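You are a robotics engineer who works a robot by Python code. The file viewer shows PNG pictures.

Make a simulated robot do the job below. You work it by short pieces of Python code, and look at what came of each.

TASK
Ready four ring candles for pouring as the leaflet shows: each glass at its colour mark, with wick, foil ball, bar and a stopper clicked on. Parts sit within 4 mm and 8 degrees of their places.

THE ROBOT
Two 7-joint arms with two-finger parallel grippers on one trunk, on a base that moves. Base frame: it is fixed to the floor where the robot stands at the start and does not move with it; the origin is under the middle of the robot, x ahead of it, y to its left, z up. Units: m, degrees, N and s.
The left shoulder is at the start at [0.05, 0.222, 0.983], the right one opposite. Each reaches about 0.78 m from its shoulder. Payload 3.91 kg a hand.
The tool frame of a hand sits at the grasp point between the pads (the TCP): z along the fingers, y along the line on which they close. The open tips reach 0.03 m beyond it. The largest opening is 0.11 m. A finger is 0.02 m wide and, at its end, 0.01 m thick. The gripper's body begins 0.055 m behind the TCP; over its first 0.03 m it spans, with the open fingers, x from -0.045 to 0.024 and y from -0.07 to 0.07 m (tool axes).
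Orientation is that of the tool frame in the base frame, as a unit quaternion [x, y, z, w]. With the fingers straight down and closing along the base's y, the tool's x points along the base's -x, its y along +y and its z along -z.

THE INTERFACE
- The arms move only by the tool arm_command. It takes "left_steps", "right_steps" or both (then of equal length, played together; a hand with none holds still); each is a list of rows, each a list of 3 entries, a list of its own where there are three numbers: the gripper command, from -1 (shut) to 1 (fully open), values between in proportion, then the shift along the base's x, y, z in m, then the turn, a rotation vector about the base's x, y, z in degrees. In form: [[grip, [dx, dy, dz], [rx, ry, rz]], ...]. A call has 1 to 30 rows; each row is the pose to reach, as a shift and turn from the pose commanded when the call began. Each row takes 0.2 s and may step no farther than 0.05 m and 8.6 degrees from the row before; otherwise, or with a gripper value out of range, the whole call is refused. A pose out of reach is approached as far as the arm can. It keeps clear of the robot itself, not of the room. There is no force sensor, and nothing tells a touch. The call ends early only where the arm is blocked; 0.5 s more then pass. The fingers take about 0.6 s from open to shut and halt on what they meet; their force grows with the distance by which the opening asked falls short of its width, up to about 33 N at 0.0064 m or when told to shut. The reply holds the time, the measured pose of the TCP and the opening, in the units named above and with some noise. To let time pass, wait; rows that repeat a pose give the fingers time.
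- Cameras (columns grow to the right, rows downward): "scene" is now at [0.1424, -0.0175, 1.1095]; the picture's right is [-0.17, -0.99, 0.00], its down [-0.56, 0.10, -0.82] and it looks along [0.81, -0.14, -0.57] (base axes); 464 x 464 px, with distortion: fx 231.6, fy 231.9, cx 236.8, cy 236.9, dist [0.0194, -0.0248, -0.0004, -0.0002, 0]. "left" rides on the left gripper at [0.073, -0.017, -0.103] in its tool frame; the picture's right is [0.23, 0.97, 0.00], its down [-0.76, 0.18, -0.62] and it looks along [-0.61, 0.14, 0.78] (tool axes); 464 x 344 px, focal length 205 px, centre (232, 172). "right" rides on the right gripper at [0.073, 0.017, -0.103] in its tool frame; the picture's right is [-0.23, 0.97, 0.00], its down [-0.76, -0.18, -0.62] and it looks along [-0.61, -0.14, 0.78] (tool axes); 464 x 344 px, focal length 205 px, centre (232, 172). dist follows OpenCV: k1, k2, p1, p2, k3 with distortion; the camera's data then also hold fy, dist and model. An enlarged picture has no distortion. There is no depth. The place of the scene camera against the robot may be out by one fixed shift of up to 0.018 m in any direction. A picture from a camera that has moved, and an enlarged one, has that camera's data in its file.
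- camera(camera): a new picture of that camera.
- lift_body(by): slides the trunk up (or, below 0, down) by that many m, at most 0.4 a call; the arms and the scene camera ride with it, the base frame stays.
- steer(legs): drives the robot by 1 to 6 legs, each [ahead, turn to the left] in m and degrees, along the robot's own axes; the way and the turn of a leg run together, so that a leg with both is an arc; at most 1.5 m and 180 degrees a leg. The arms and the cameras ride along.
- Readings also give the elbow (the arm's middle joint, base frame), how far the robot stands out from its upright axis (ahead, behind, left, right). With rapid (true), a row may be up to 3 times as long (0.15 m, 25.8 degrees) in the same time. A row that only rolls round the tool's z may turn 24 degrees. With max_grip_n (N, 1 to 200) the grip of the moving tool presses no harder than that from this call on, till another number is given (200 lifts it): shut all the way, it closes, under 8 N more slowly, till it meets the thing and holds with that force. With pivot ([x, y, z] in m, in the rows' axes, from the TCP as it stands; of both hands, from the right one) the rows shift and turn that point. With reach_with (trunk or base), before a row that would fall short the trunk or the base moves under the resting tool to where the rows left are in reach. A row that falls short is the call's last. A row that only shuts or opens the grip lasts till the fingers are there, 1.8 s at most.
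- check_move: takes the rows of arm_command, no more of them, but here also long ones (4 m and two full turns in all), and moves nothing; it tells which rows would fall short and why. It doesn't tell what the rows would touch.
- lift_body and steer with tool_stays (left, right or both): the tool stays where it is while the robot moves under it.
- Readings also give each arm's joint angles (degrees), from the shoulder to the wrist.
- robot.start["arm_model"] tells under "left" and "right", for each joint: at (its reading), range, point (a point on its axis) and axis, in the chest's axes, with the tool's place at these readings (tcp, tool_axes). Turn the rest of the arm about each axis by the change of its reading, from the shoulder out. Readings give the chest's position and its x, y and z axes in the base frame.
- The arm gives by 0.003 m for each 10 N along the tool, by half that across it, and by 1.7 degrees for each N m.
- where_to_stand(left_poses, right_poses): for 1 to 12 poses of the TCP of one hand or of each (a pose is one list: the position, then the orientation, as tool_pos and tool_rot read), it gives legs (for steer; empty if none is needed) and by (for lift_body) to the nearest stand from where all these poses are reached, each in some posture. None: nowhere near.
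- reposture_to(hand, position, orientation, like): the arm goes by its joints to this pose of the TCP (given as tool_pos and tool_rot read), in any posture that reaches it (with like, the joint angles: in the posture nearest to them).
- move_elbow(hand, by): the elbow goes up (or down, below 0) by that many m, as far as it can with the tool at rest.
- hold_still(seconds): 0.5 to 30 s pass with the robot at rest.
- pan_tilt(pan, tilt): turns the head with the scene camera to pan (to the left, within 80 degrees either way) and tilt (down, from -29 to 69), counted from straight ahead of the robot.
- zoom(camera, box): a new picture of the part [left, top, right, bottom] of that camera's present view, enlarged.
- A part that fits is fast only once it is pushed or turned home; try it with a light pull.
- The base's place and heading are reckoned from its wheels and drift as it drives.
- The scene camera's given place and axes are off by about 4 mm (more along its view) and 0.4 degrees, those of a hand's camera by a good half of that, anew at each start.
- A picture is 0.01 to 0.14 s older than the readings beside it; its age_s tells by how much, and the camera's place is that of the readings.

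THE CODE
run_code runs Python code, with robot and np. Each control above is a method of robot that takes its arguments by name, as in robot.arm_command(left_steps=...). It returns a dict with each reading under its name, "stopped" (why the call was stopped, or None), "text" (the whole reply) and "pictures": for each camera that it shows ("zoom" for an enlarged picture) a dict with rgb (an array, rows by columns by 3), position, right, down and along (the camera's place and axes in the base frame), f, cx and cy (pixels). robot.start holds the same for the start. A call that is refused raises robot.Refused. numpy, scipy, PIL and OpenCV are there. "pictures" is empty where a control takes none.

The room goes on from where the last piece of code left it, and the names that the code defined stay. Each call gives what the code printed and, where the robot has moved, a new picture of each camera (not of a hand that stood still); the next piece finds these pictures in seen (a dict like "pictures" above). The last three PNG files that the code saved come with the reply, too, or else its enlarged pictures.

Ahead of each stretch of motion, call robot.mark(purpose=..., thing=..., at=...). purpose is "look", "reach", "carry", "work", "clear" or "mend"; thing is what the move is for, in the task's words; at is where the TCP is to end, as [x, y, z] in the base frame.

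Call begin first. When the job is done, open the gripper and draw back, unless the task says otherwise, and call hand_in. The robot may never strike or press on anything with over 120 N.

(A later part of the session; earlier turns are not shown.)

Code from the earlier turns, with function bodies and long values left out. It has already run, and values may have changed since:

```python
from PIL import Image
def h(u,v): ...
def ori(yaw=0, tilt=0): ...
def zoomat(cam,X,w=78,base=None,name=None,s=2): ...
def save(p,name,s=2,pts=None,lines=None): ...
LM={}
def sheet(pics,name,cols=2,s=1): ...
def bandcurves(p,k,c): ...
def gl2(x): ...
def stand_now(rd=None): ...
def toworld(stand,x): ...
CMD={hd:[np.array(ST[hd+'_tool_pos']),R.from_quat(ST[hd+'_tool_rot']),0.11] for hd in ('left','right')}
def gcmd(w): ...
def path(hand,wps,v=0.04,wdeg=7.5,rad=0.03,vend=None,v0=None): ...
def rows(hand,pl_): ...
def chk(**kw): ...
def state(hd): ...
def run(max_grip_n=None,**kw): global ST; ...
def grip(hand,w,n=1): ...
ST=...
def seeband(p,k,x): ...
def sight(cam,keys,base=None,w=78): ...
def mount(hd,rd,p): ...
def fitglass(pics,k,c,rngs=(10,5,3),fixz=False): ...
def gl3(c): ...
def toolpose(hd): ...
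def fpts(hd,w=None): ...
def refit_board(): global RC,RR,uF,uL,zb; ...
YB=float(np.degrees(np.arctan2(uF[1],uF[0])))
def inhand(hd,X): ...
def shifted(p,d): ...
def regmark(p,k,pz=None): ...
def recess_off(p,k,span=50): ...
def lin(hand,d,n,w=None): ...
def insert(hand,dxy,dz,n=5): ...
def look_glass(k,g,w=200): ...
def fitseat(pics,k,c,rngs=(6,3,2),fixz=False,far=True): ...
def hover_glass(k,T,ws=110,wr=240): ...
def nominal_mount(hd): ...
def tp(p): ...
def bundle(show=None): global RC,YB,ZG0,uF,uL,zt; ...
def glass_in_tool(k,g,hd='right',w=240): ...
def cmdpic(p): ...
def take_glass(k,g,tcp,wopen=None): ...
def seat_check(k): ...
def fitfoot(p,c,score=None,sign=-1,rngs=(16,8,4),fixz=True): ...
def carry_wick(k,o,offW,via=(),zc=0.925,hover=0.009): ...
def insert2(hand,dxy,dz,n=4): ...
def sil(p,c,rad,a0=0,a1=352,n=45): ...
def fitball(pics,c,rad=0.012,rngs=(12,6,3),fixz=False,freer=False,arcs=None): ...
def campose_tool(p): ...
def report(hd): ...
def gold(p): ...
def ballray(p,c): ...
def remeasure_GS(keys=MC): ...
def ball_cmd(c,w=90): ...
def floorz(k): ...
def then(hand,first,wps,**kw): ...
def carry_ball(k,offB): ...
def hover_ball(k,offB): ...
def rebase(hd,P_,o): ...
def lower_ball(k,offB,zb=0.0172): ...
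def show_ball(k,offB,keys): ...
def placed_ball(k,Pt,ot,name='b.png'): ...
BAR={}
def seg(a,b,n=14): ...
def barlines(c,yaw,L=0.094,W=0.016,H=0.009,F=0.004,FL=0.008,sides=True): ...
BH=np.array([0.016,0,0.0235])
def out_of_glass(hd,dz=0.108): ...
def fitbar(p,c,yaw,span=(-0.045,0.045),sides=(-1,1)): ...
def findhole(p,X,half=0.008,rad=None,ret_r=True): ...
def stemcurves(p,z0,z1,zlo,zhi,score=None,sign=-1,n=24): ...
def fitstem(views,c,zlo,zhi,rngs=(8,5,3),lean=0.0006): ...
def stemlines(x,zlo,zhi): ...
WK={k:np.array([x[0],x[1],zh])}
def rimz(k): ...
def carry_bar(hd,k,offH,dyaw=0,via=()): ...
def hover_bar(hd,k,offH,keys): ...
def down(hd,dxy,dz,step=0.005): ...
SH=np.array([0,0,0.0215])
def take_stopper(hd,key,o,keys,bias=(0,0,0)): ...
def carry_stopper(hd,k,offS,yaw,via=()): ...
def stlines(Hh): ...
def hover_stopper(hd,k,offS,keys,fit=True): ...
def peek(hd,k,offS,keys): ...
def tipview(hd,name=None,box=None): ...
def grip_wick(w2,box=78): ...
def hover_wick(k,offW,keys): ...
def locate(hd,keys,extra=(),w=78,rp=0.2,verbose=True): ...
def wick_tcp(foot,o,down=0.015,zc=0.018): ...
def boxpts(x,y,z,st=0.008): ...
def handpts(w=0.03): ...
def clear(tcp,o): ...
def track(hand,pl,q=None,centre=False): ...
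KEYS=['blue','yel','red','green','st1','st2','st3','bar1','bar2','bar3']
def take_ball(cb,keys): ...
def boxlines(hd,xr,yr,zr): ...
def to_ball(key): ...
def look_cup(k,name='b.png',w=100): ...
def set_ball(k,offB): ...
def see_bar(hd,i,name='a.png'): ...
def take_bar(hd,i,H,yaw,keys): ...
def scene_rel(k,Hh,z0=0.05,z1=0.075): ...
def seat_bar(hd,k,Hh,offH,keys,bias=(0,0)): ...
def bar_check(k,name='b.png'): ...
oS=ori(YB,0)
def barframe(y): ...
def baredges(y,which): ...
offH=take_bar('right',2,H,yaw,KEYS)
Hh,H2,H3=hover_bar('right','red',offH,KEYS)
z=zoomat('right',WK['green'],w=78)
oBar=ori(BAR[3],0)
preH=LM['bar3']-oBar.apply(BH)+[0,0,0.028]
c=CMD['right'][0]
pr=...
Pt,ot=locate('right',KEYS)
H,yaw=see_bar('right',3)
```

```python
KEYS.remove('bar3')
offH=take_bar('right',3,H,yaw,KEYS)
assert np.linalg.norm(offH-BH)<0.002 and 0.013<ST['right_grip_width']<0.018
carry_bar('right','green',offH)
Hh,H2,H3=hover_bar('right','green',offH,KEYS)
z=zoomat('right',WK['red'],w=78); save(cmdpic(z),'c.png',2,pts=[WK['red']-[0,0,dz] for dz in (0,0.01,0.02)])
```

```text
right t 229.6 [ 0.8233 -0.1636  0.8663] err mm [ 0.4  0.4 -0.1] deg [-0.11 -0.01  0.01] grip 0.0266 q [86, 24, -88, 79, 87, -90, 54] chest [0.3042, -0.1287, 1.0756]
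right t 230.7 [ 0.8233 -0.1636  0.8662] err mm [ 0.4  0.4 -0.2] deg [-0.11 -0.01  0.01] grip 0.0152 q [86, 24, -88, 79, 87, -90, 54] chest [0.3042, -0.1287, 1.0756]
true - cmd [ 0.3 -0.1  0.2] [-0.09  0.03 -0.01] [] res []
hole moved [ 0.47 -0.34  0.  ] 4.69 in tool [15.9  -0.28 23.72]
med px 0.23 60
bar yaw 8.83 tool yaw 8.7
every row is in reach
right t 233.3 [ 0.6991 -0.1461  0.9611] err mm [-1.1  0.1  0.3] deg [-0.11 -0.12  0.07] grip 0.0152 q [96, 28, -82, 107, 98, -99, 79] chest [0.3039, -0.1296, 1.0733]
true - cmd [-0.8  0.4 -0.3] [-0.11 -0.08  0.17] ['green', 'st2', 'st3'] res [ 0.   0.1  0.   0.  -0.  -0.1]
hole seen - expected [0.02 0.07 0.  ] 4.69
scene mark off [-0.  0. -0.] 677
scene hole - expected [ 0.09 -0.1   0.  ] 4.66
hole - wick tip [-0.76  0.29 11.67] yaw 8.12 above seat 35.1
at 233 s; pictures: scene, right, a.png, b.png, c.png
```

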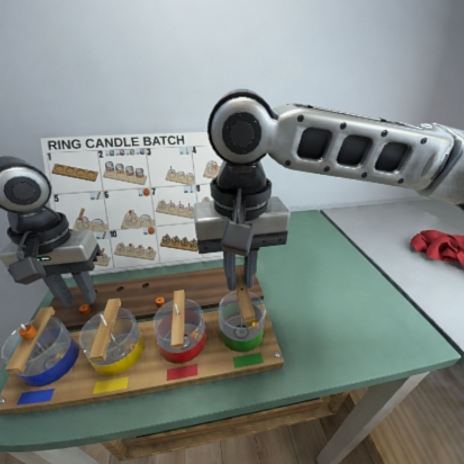

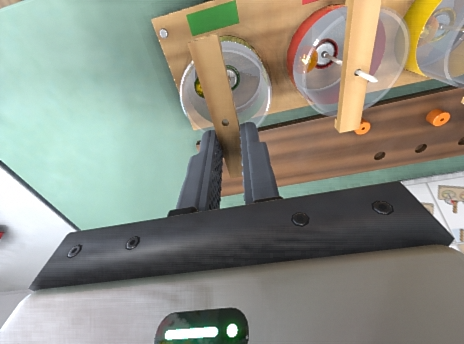

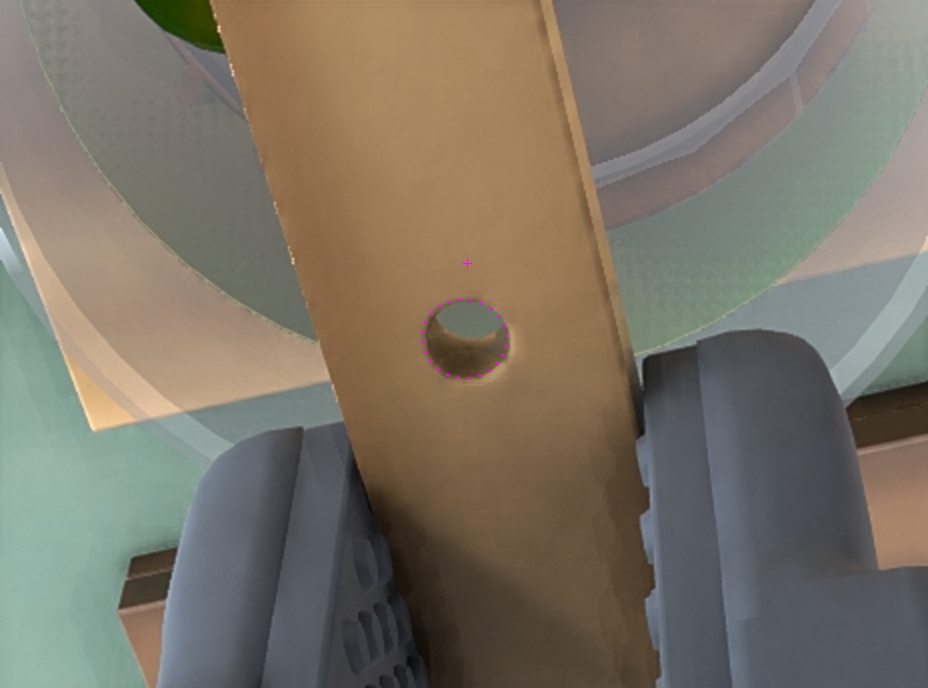

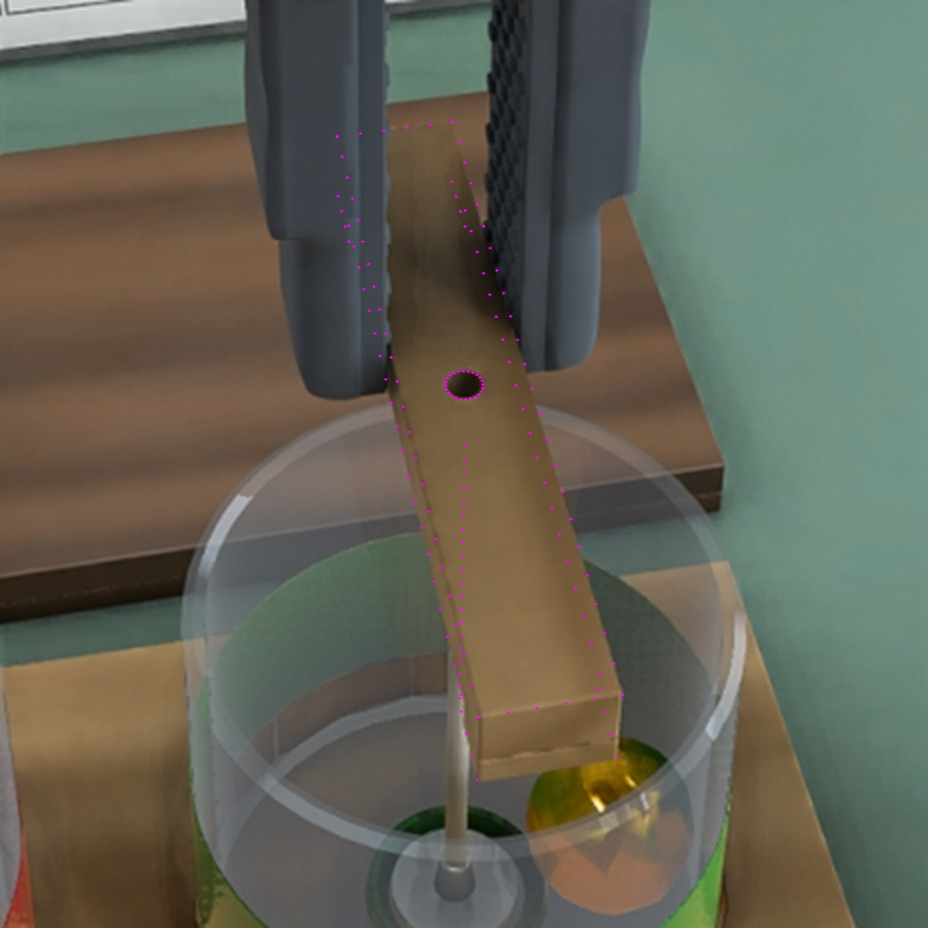

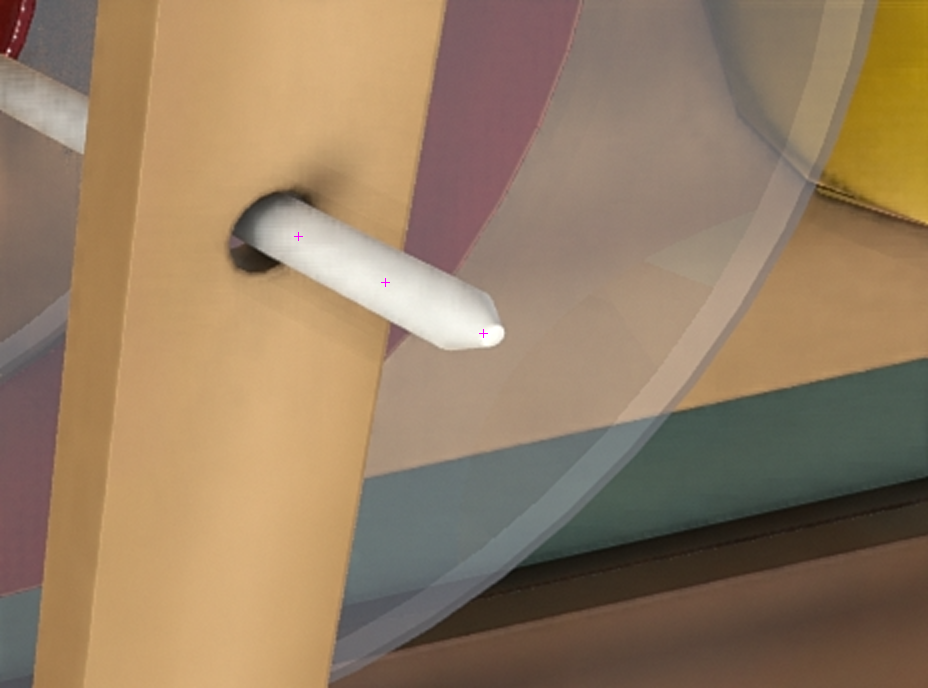

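```python
seat_bar('right','green',Hh,offH,KEYS,bias=(-0.0002,0.0002))
```

```text
right t 235.4 [ 0.7008 -0.1461  0.9273] err mm [ 0.8 -0.2  1.6] deg [-0.   -0.04 -0.09] grip 0.0152 q [92, 28, -84, 108, 94, -96, 79] chest [0.3039, -0.1295, 1.0733]
true - cmd [0.6 0.6 0.9] [ 0.01 -0.02 -0.07] ['green'] res [0. 0.]
hole - wick [0.37 0.82] hole - glass [0.61 0.98] above seat 1.24
scene mark off [-0.  0. -0.] 677
at 235 s; pictures: scene, right, a.png, b.png
```

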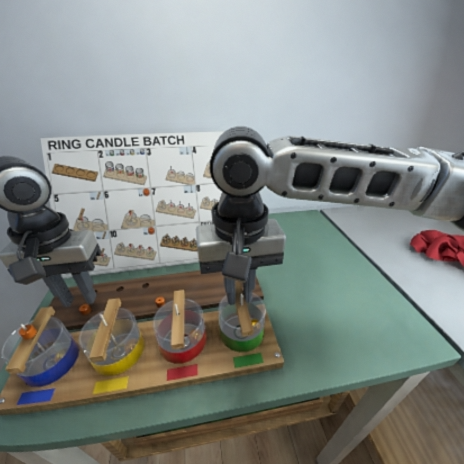

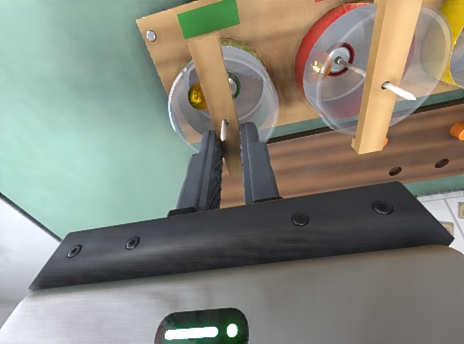

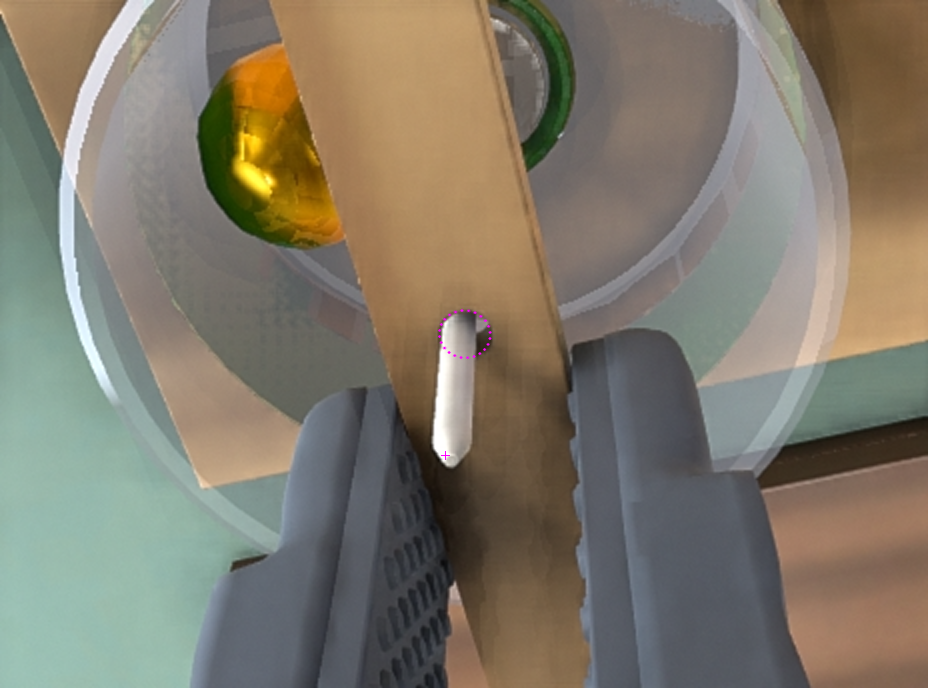

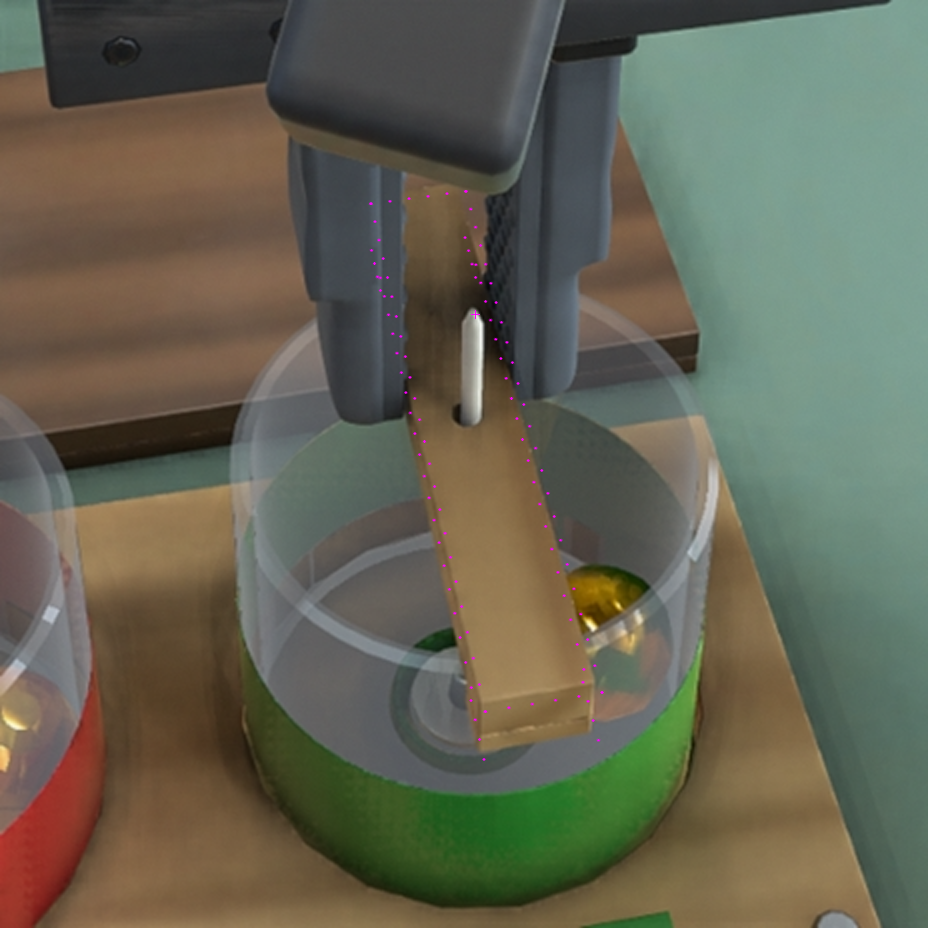

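```python
restR=np.array([0.68,-0.37,1.0])
robot.mark(purpose='clear',thing='bar',at=list(map(float,restR)))
run(right=grip('right',0.027,3))
c=CMD['right'][0]
pr=path('right',[((c[0],c[1],0.985),None),(restR,None,0.08)],v=0.035,v0=0.006,vend=0.01,rad=0.016)
chk(right=pr); run(right=pr); print(ST['right_elbow'])
bar_check('green')
Pt,ot=locate('left',KEYS); rebase('left',Pt,ot); print('stopper in tool',(inhand('left',LM['st1'])*1000).round(1))
z=cmdpic(zoomat('left',LM['st1'],w=120)); save(z,'a.png',2,lines=stlines(LM['st1']))
```

```text
right t 236.4 [ 0.7009 -0.1461  0.9272] err mm [ 0.4 -0.8  0.6] deg [-0.01 -0.02 -0.03] grip 0.0274 q [92, 28, -84, 108, 94, -96, 79] chest [0.3039, -0.1295, 1.0733]
every row is in reach
right t 238.9 [ 0.6799 -0.3711  1.0012] err mm [-0.1 -1.1  1.2] deg [ 0.23 -0.11 -0.26] grip 0.08 q [98, 70, -74, 122, 105, -108, 53] chest [0.3044, -0.1285, 1.0743]
[0.5287, -0.598, 1.0989]
scene mark off [ 0.  0. -0.] 677
true - cmd [-0.3 -0.8 -1. ] [-0.01  0.04 -0.05] ['st1', 'st2', 'st3'] res [-0.  0. -0.  0.  0. -0.]
stopper in tool [-0.4  0.7 46.5]
at 239 s; pictures: scene, right, b.png, a.png
```

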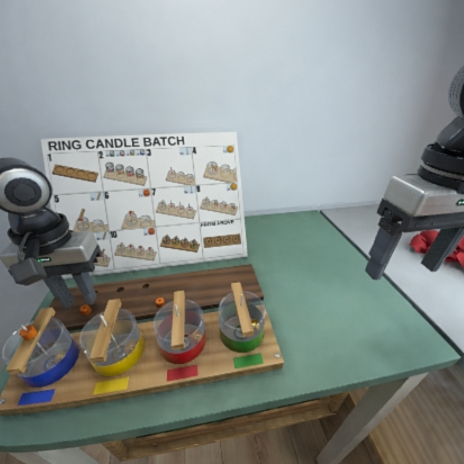

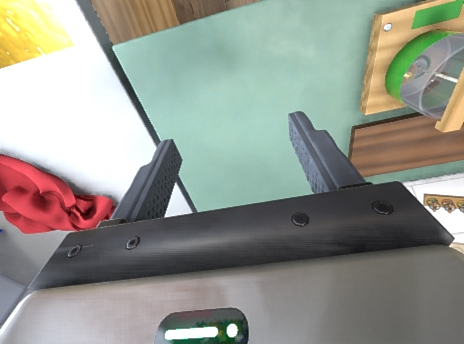

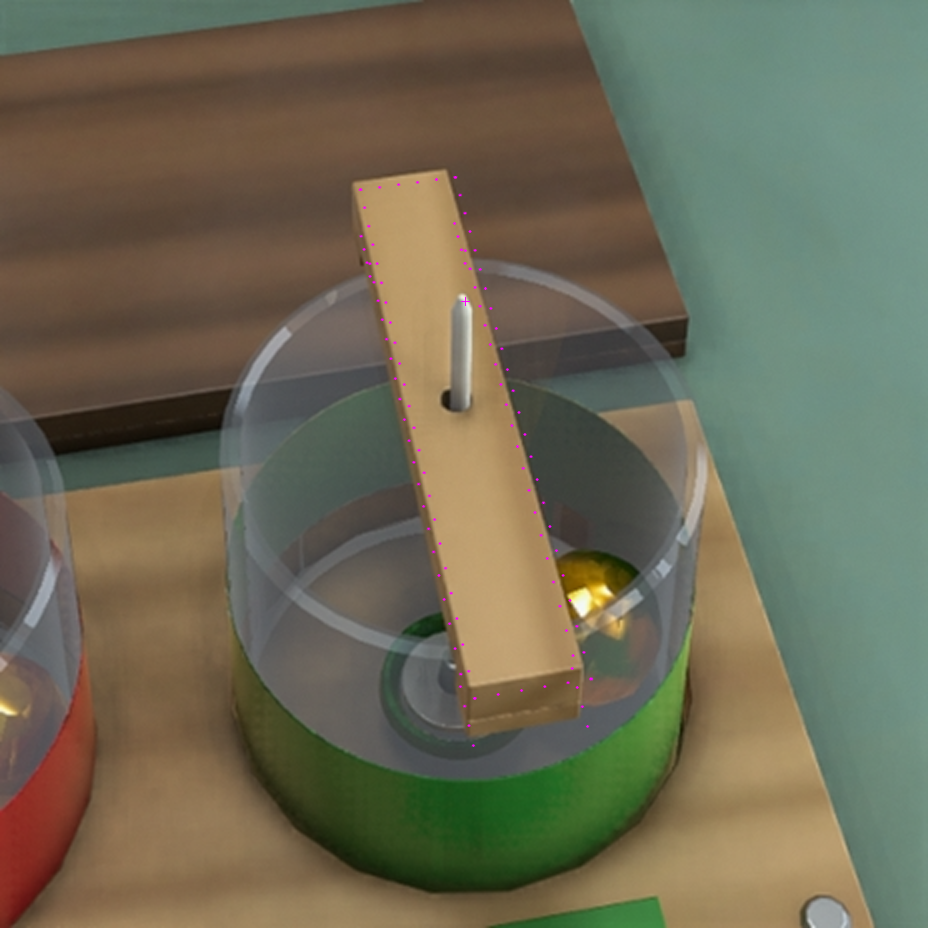

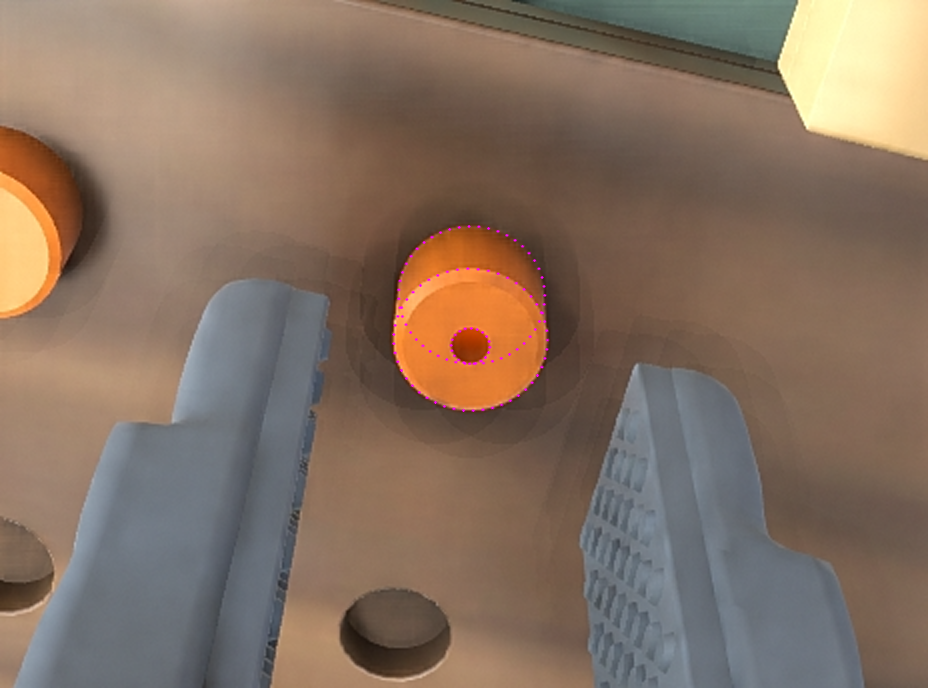

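```python
KEYS.remove('st1')
offS=take_stopper('left','st1',oS,KEYS,bias=(0,0,-0.0003))
assert 0.012<ST['left_grip_width']<0.018
Image.open('a.png').save('c.png')
carry_stopper('left','yel',offS,YB)
Hh,Wn=hover_stopper('left','yel',offS,KEYS)
```

```text
left t 239.9 [0.7389 0.1367 0.8651] err mm [ 0.5 -0.   1. ] deg [-0.01  0.11  0.07] grip 0.0272 q [112, 40, -124, 98, 105, -69, 50] chest [0.3043, -0.1285, 1.0744]
true - cmd [ 0.7 -0.1  0.4] [ 0.08  0.03 -0.02] ['st2', 'st3', 'st1'] res [-0.  0.  0. -0. -0.  0.]
stopper in tool [ 0.7  0.2 21.6]
left t 240.5 [0.7389 0.1367 0.865 ] err mm [ 0.5 -0.   0.9] deg [-0.01  0.11  0.07] grip 0.0149 q [112, 40, -124, 98, 105, -69, 50] chest [0.3043, -0.1285, 1.0743]
true - cmd [ 0.6 -0.1  0.3] [ 0.08  0.02 -0.  ] ['st2', 'st3'] res [-0.  0.  0. -0.]
[0.11 0.04 0.  ] 3.96 in tool [ 0.47  0.18 21.51]
every row is in reach
left t 243.1 [0.6563 0.0449 0.9626] err mm [-0.9 -0.2  0.5] deg [-0.11 -0.01  0.07] grip 0.0149 q [127, 36, -117, 116, 115, -75, 70] chest [0.3039, -0.1273, 1.0728]
true - cmd [-0.4  0.5  0.4] [-0.01 -0.04  0.01] ['blue', 'yel', 'st2', 'st3'] res [ 0. -0.  0.  0.  0.  0. -0. -0.]
scene mark off [0.  0.3 0. ] 692
hole seen - expected [0.01 0.02 0.  ] 3.98
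med px 0.03 100
wick now - before [-0.13 -0.04] r 1.51
hole - wick [-0.29  0.48 15.9 ] bottom above bar 26.8
at 243 s; pictures: scene, left, c.png, a.png, b.png
```

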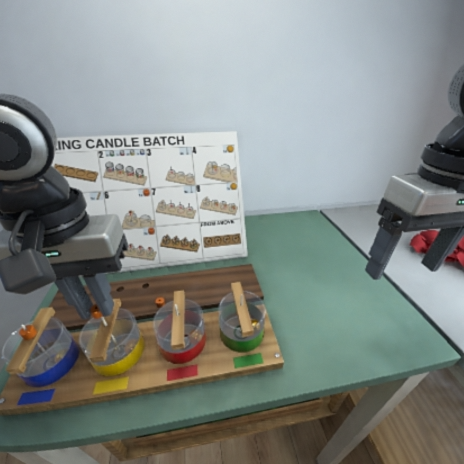

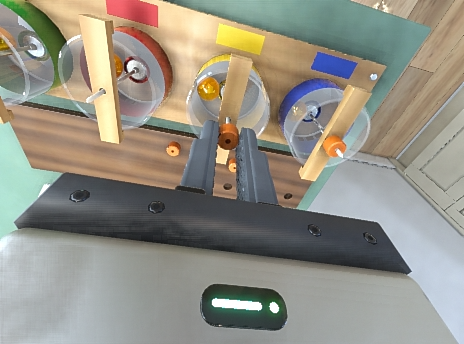

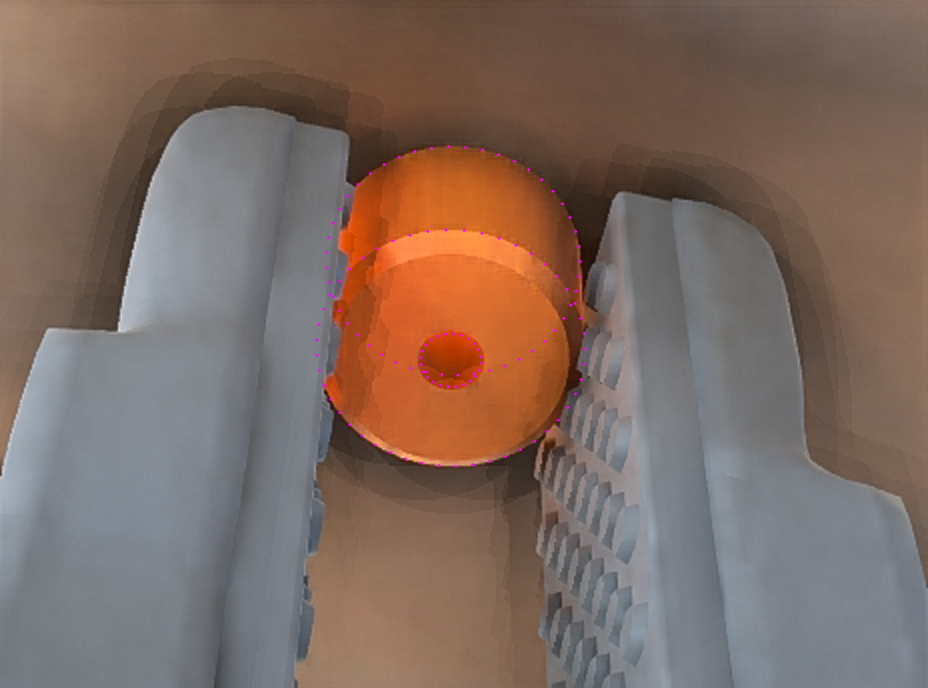

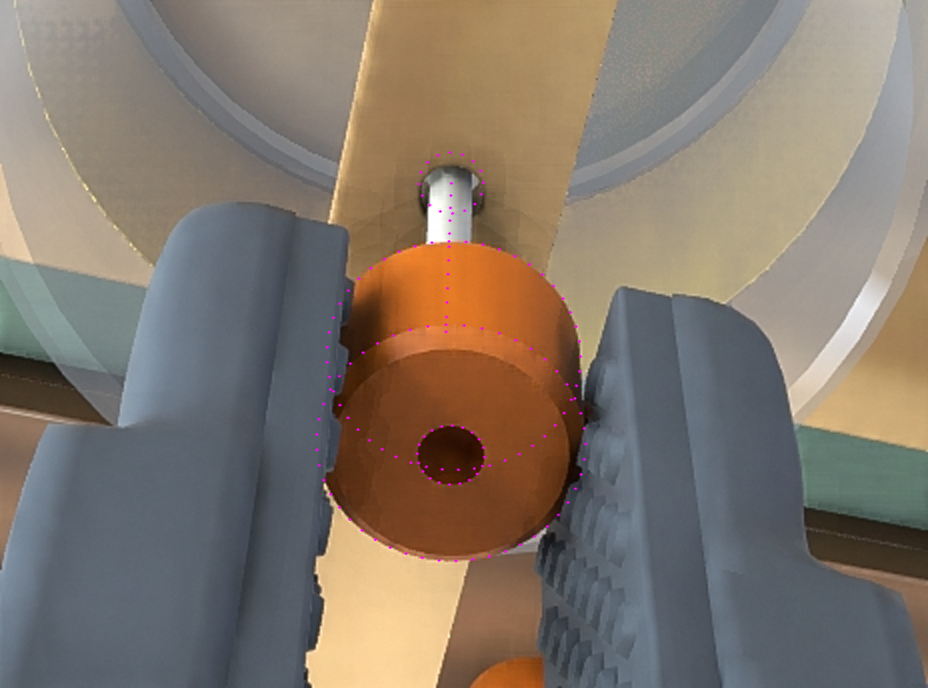

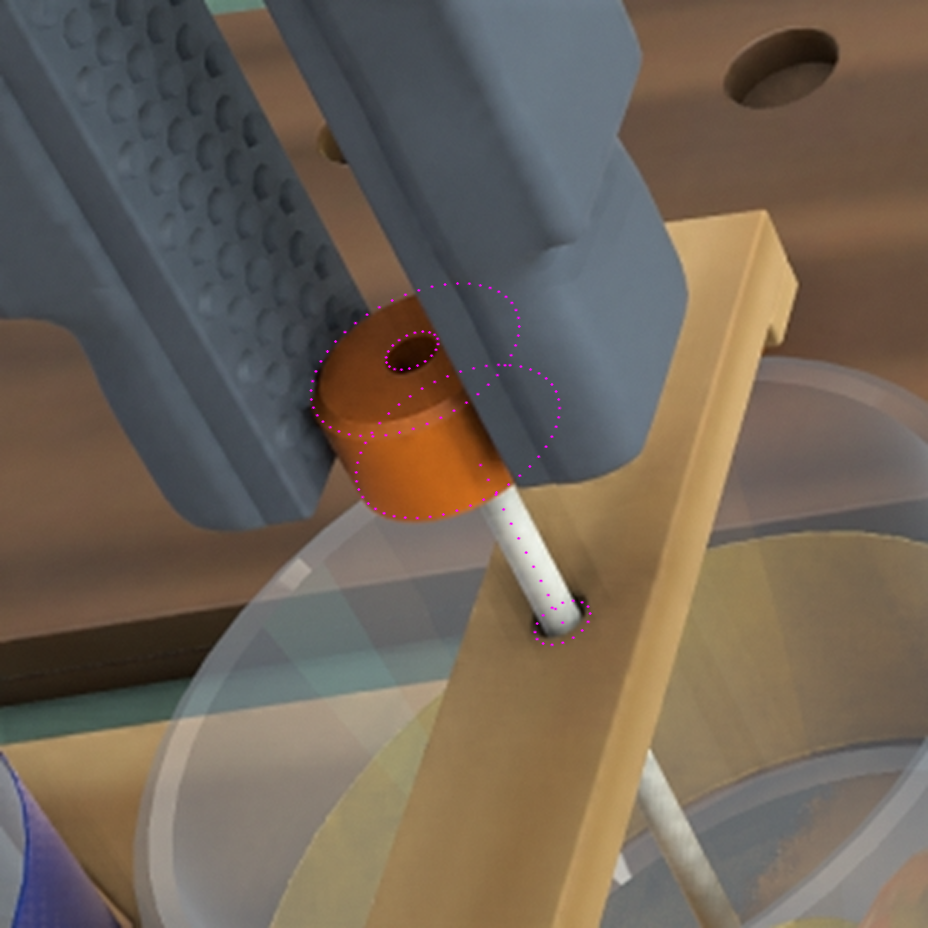

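```python
WK['yel']=Wn
run(left=down('left',(Wn-Hh)[:2],-0.0265))
Hp=peek('left','yel',offS,KEYS)
t0=tipview('left')
```

```text
left t 245.0 [0.6569 0.0448 0.9371] err mm [-0.1 -0.3  1.1] deg [-0.1   0.04  0.06] grip 0.0149 q [124, 36, -118, 117, 112, -72, 72] chest [0.3037, -0.1274, 1.0729]
true - cmd [ 0.1 -0.   0.7] [ 0.01 -0.07 -0.01] ['blue', 'yel', 'st2', 'st3'] res [-0. -0.  0.  0. -0.  0.  0. -0.]
scene mark off [0.  0.2 0. ] 689
hole - wick [ 0.1  -0.02 -9.9 ] bottom above bar 1.0
at 245 s; pictures: scene, left, a.png, b.png
```

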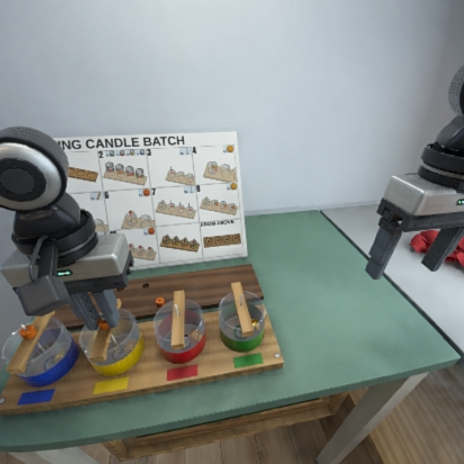

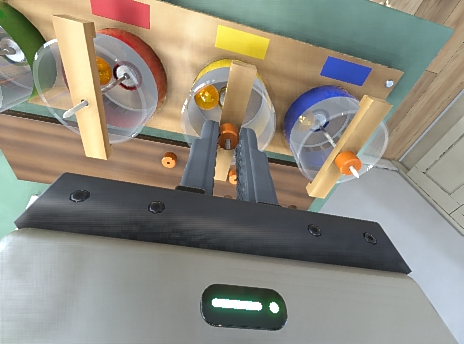

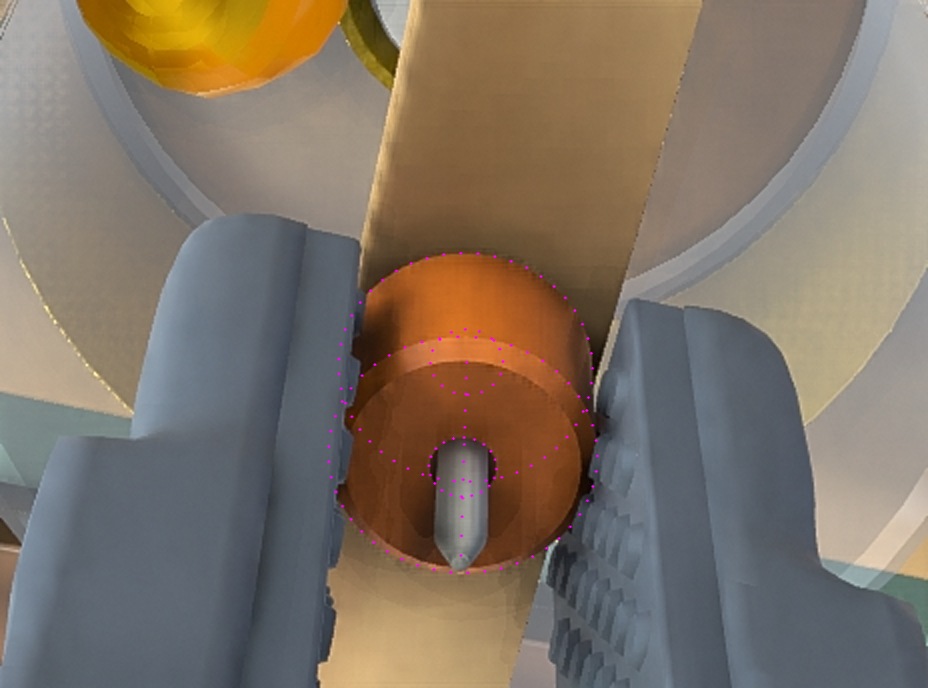

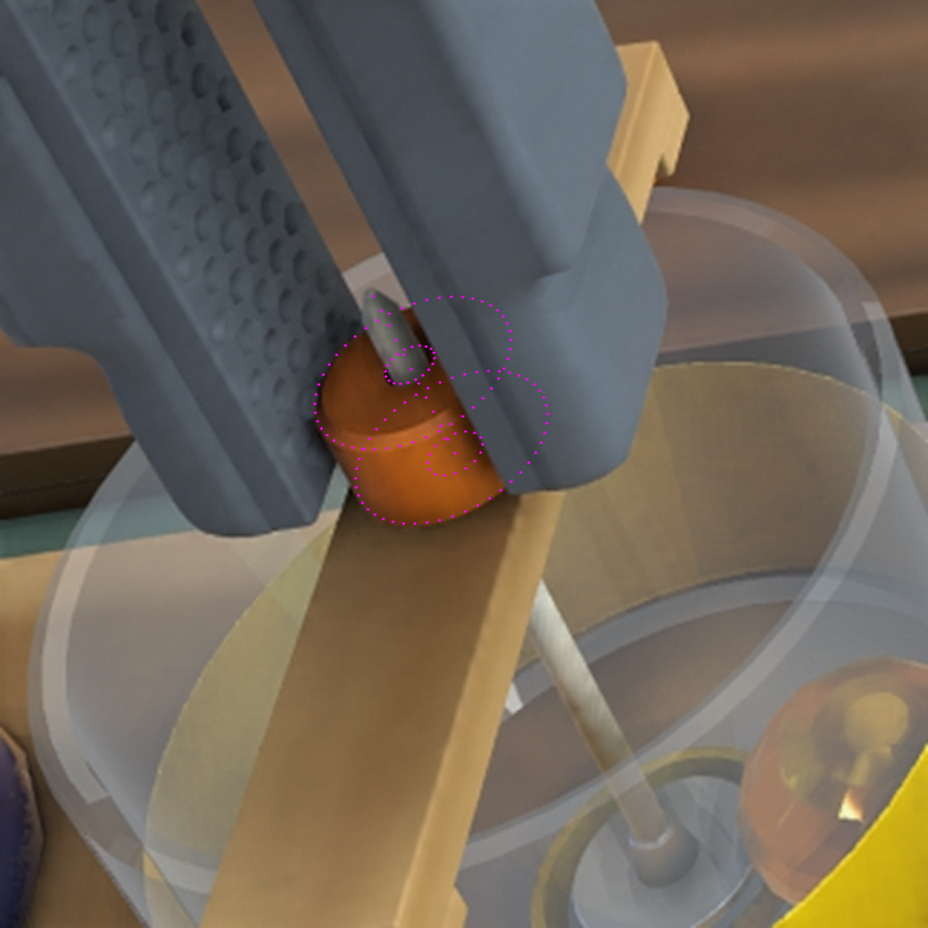

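```python
def press_and_pull(hd,k,offS,keys,press=0.0055):
    robot.mark(purpose='work',thing='stopper',at=list(map(float,CMD[hd][0])))
    run(**{hd:lin(hd,(0,0,-press),3)})
    Pt,ot=locate(hd,keys); z1=(Pt+ot.apply(offS))[2]; t1=tipview(hd)
    s1=zoomat('scene',WK[k]-[0,0,0.04],w=78)
    run(**{hd:lin(hd,(0,0,press+0.003),3)})
    Pt,ot=locate(hd,keys); z2=(Pt+ot.apply(offS))[2]; t2=tipview(hd)
    s2=zoomat('scene',WK[k]-[0,0,0.04],w=78)
    print('stopper bottom over model bar: pressed',round((z1-0.012-rimz(k)-0.0085)*1000,2),'pulled',round((z2-0.012-rimz(k)-0.0085)*1000,2))
    sheet([save(t1,None,2)[300:688,250:700],save(t2,None,2)[300:688,250:700]],'a.png',2)
    sheet([save(s1,None,2)[100:828,200:750],save(s2,None,2)[100:828,200:750]],'b.png',2)
    return z1,z2
z1,z2=press_and_pull('left','yel',offS,KEYS)
```

```text
left t 245.6 [0.6571 0.0443 0.9369] err mm [ 0.1 -0.8  6.4] deg [-0.08 -0.31 -0.05] grip 0.0149 q [124, 36, -118, 117, 112, -72, 72] chest [0.3032, -0.1289, 1.0739]
true - cmd [ 0.1 -0.5  5.9] [ 0.06 -0.23 -0.03] ['blue', 'yel', 'st2', 'st3'] res [ 0.1 -0.  -0.   0.  -0.   0.1 -0.  -0. ]
left t 246.6 [0.6566 0.0446 0.9375] err mm [-0.4 -0.5 -1.5] deg [-0.09 -0.08  0.06] grip 0.0149 q [125, 36, -119, 117, 112, -72, 71] chest [0.3035, -0.1293, 1.0743]
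true - cmd [ 0.  -0.2 -1.1] [-0.02 -0.04 -0.02] ['blue', 'yel', 'st2', 'st3'] res [ 0. -0.  0.  0. -0.  0. -0. -0.]
stopper bottom over model bar: pressed 0.67 pulled 2.25
at 247 s; pictures: scene, a.png, b.png
```

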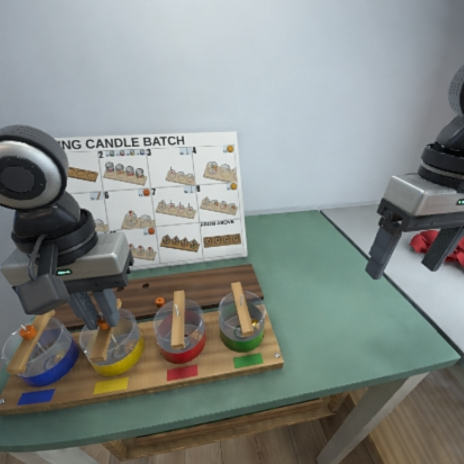

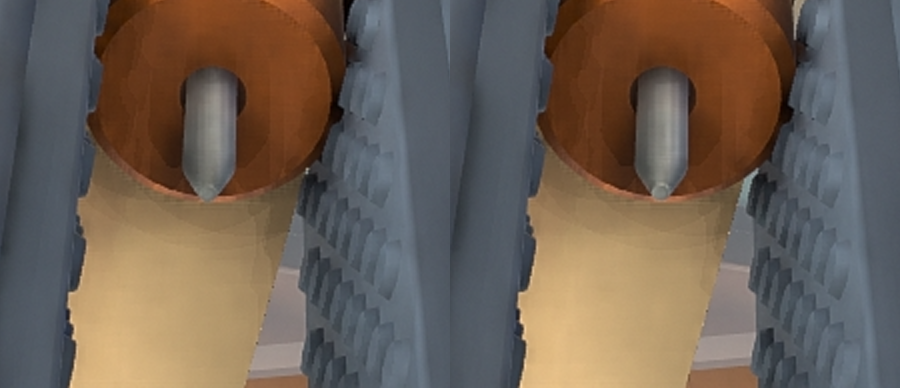

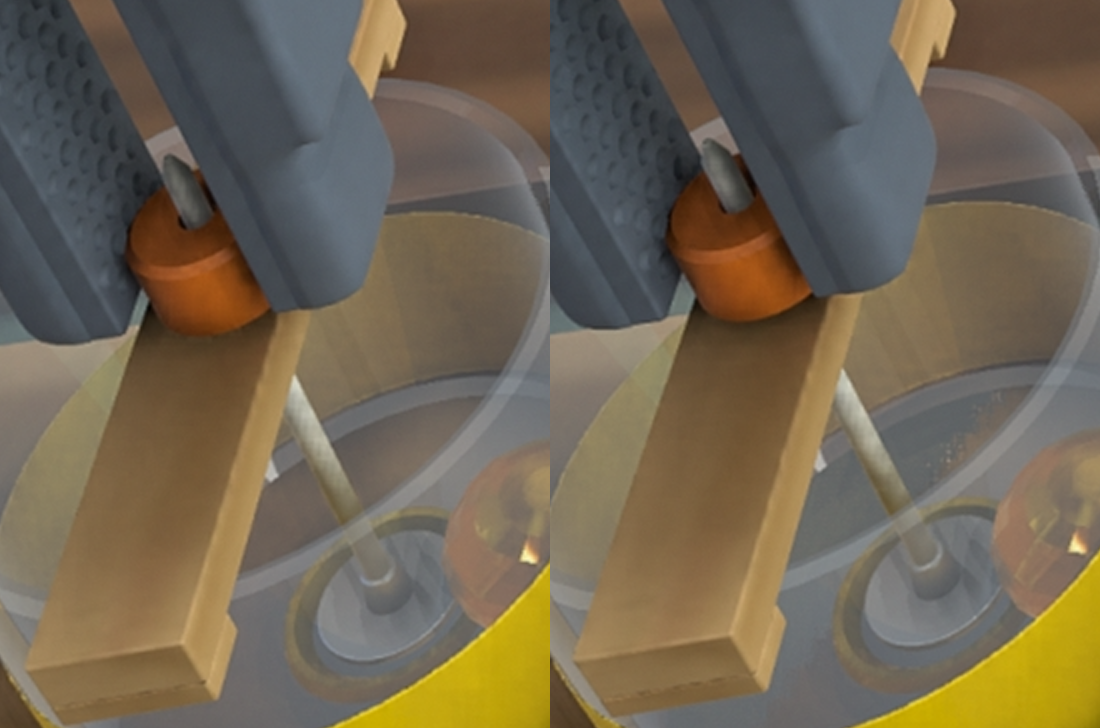

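```python
def leave_stopper(hd,k,dz,nxt=None):
    run(**{hd:lin(hd,(0,0,dz),2)})
    robot.mark(purpose='clear',thing='stopper',at=list(map(float,CMD[hd][0]+[0,0,0.045])))
    run(**{hd:grip(hd,0.028,3)})
    if nxt:
        preS=LM[nxt]-oS.apply(SH)+[0,0,0.026]; c=CMD[hd][0]
        pl=path(hd,[((c[0],c[1],0.978),None),((preS[0],preS[1],0.972),oS,0.028),(preS,oS,0.028)],v=0.026,v0=0.006,vend=0.004,rad=0.012)
        for p_,o_,w_ in pl: print(p_.round(3),end=' ')
        chk(**{hd:pl})
        robot.mark(purpose='reach',thing='stopper',at=list(map(float,preS-[0,0,0.026])))
        run(**{hd:pl})
        Pt,ot=locate(hd,KEYS); rebase(hd,Pt,ot); print('stopper in tool',(inhand(hd,LM[nxt])*1000).round(1))
        z=cmdpic(zoomat(hd,LM[nxt],w=120)); save(z,'a.png',2,lines=stlines(LM[nxt]))
        bar_check(k)
leave_stopper('left','yel',-0.0017,'st2')
```

```text
left t 247.5 [0.6572 0.0447 0.9372] err mm [ 0.2 -0.4 -0.1] deg [-0.09 -0.08  0.06] grip 0.0149 q [125, 36, -119, 117, 112, -72, 71] chest [0.3035, -0.1293, 1.0744]
left t 248.4 [0.6572 0.0447 0.9373] err mm [ 0.2 -0.4  0. ] deg [-0.09 -0.08  0.06] grip 0.0276 q [125, 36, -119, 117, 112, -72, 71] chest [0.3036, -0.1292, 1.0744]
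[0.657 0.045 0.948] [0.657 0.045 0.968] [0.671 0.052 0.977] [0.693 0.062 0.976] [0.715 0.073 0.974] [0.737 0.083 0.972] [0.746 0.087 0.957] [0.746 0.087 0.932] [0.746 0.087 0.911] [0.746 0.087 0.897] [0.746 0.087 0.89 ] every row is in reach
left t 251.0 [0.7455 0.0876 0.8902] err mm [-0.5  0.3 -0.2] deg [-0.11 -0.12  0.07] grip 0.0276 q [114, 33, -122, 96, 109, -70, 55] chest [0.3036, -0.1292, 1.0741]
true - cmd [ 0.2  0.  -0.6] [-0.01 -0.09  0.02] ['st2', 'st3'] res [-0.  0.  0. -0.]
stopper in tool [ 0.2  0.  46.9]
scene mark off [0.  0.2 0. ] 697
at 251 s; pictures: scene, left, a.png, b.png
```

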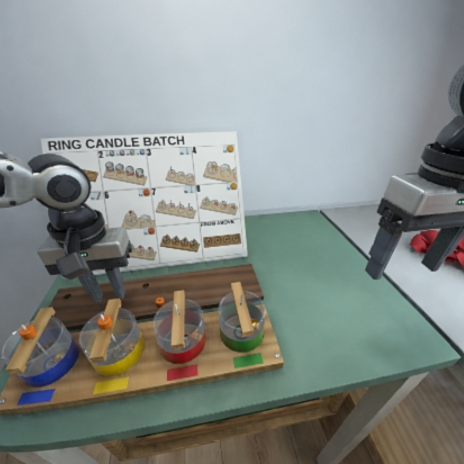

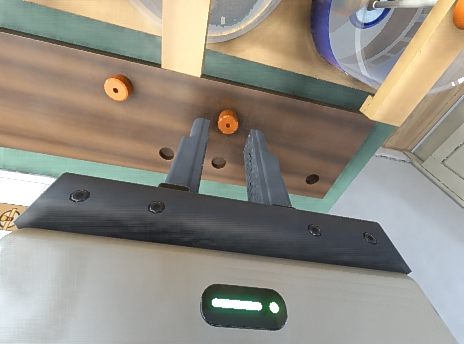

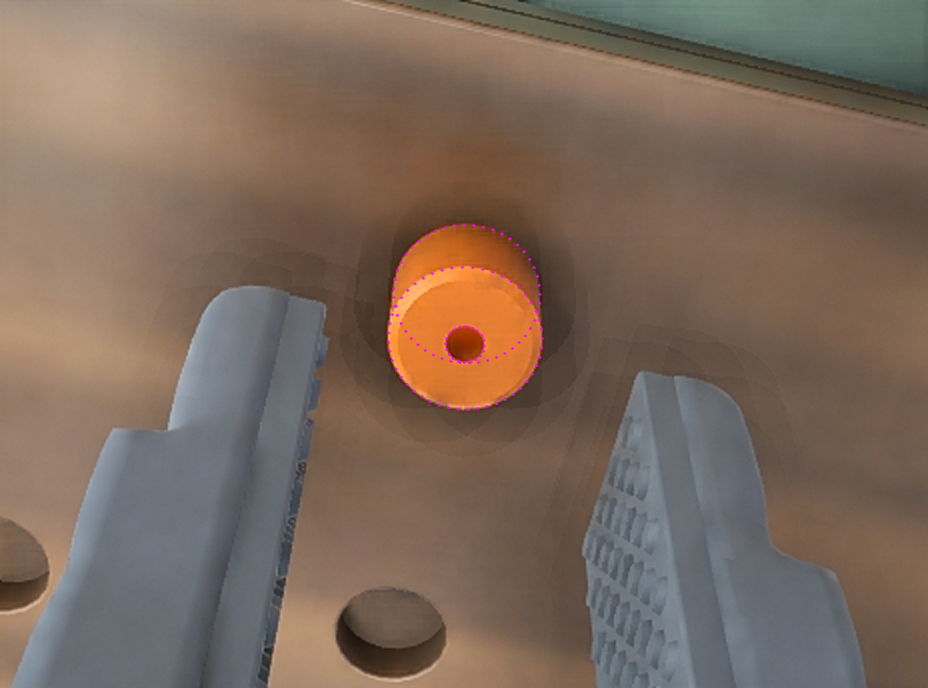

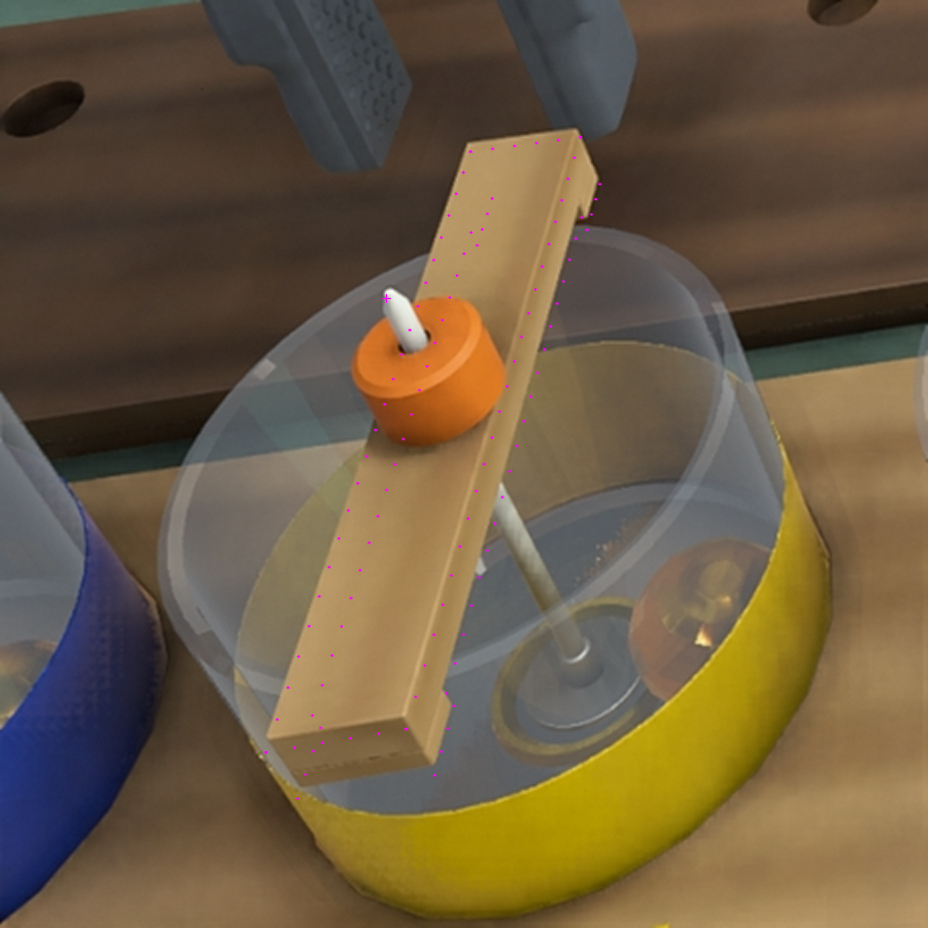

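```python
KEYS.remove('st2')
offS=take_stopper('left','st2',oS,KEYS,bias=(0,0,-0.0003))
assert 0.012<ST['left_grip_width']<0.018
Image.open('a.png').save('c.png')
carry_stopper('left','red',offS,YB)
Hh,Wn=hover_stopper('left','red',offS,KEYS)
```

```text
left t 252.1 [0.7464 0.0871 0.8644] err mm [ 0.4 -0.2  0.3] deg [-0.11 -0.12  0.19] grip 0.0276 q [111, 33, -123, 96, 106, -68, 56] chest [0.3036, -0.1292, 1.0741]
true - cmd [ 0.1 -0.1 -0.2] [ 0.01 -0.1   0.05] ['st3', 'st2'] res [ 0. -0.  0.  0.]
stopper in tool [ 0.1  0.1 21. ]
left t 252.7 [0.7465 0.0871 0.8644] err mm [ 0.5 -0.2  0.3] deg [-0.11 -0.12  0.19] grip 0.0149 q [111, 33, -123, 96, 106, -68, 56] chest [0.3036, -0.1292, 1.0741]
true - cmd [ 0.3 -0.2 -0.4] [ 0.01 -0.11  0.07] ['st3'] res [ 0. -0.]
[ 0.06 -0.08  0.  ] 3.99 in tool [ 0.23  0.15 20.75]
every row is in reach
left t 255.7 [ 0.6704 -0.0526  0.962 ] err mm [0.2 0.7 0.7] deg [-0.11 -0.12  0.19] grip 0.0149 q [124, 18, -113, 106, 119, -72, 78] chest [0.3036, -0.1292, 1.0745]
true - cmd [-0.2  0.9  0.8] [ 0.01 -0.08  0.1 ] ['blue', 'yel', 'red'] res [-0.  0.  0. -0. -0.  0.]
scene mark off [-0.  0.  0.] 696
hole seen - expected [0.01 0.02 0.  ] 3.98
med px 0.56 76
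wick now - before [-6.29 -2.31] r 1.4
hole - wick [ 6.07  3.19 16.34] bottom above bar 27.2
at 256 s; pictures: scene, left, c.png, a.png, b.png
```

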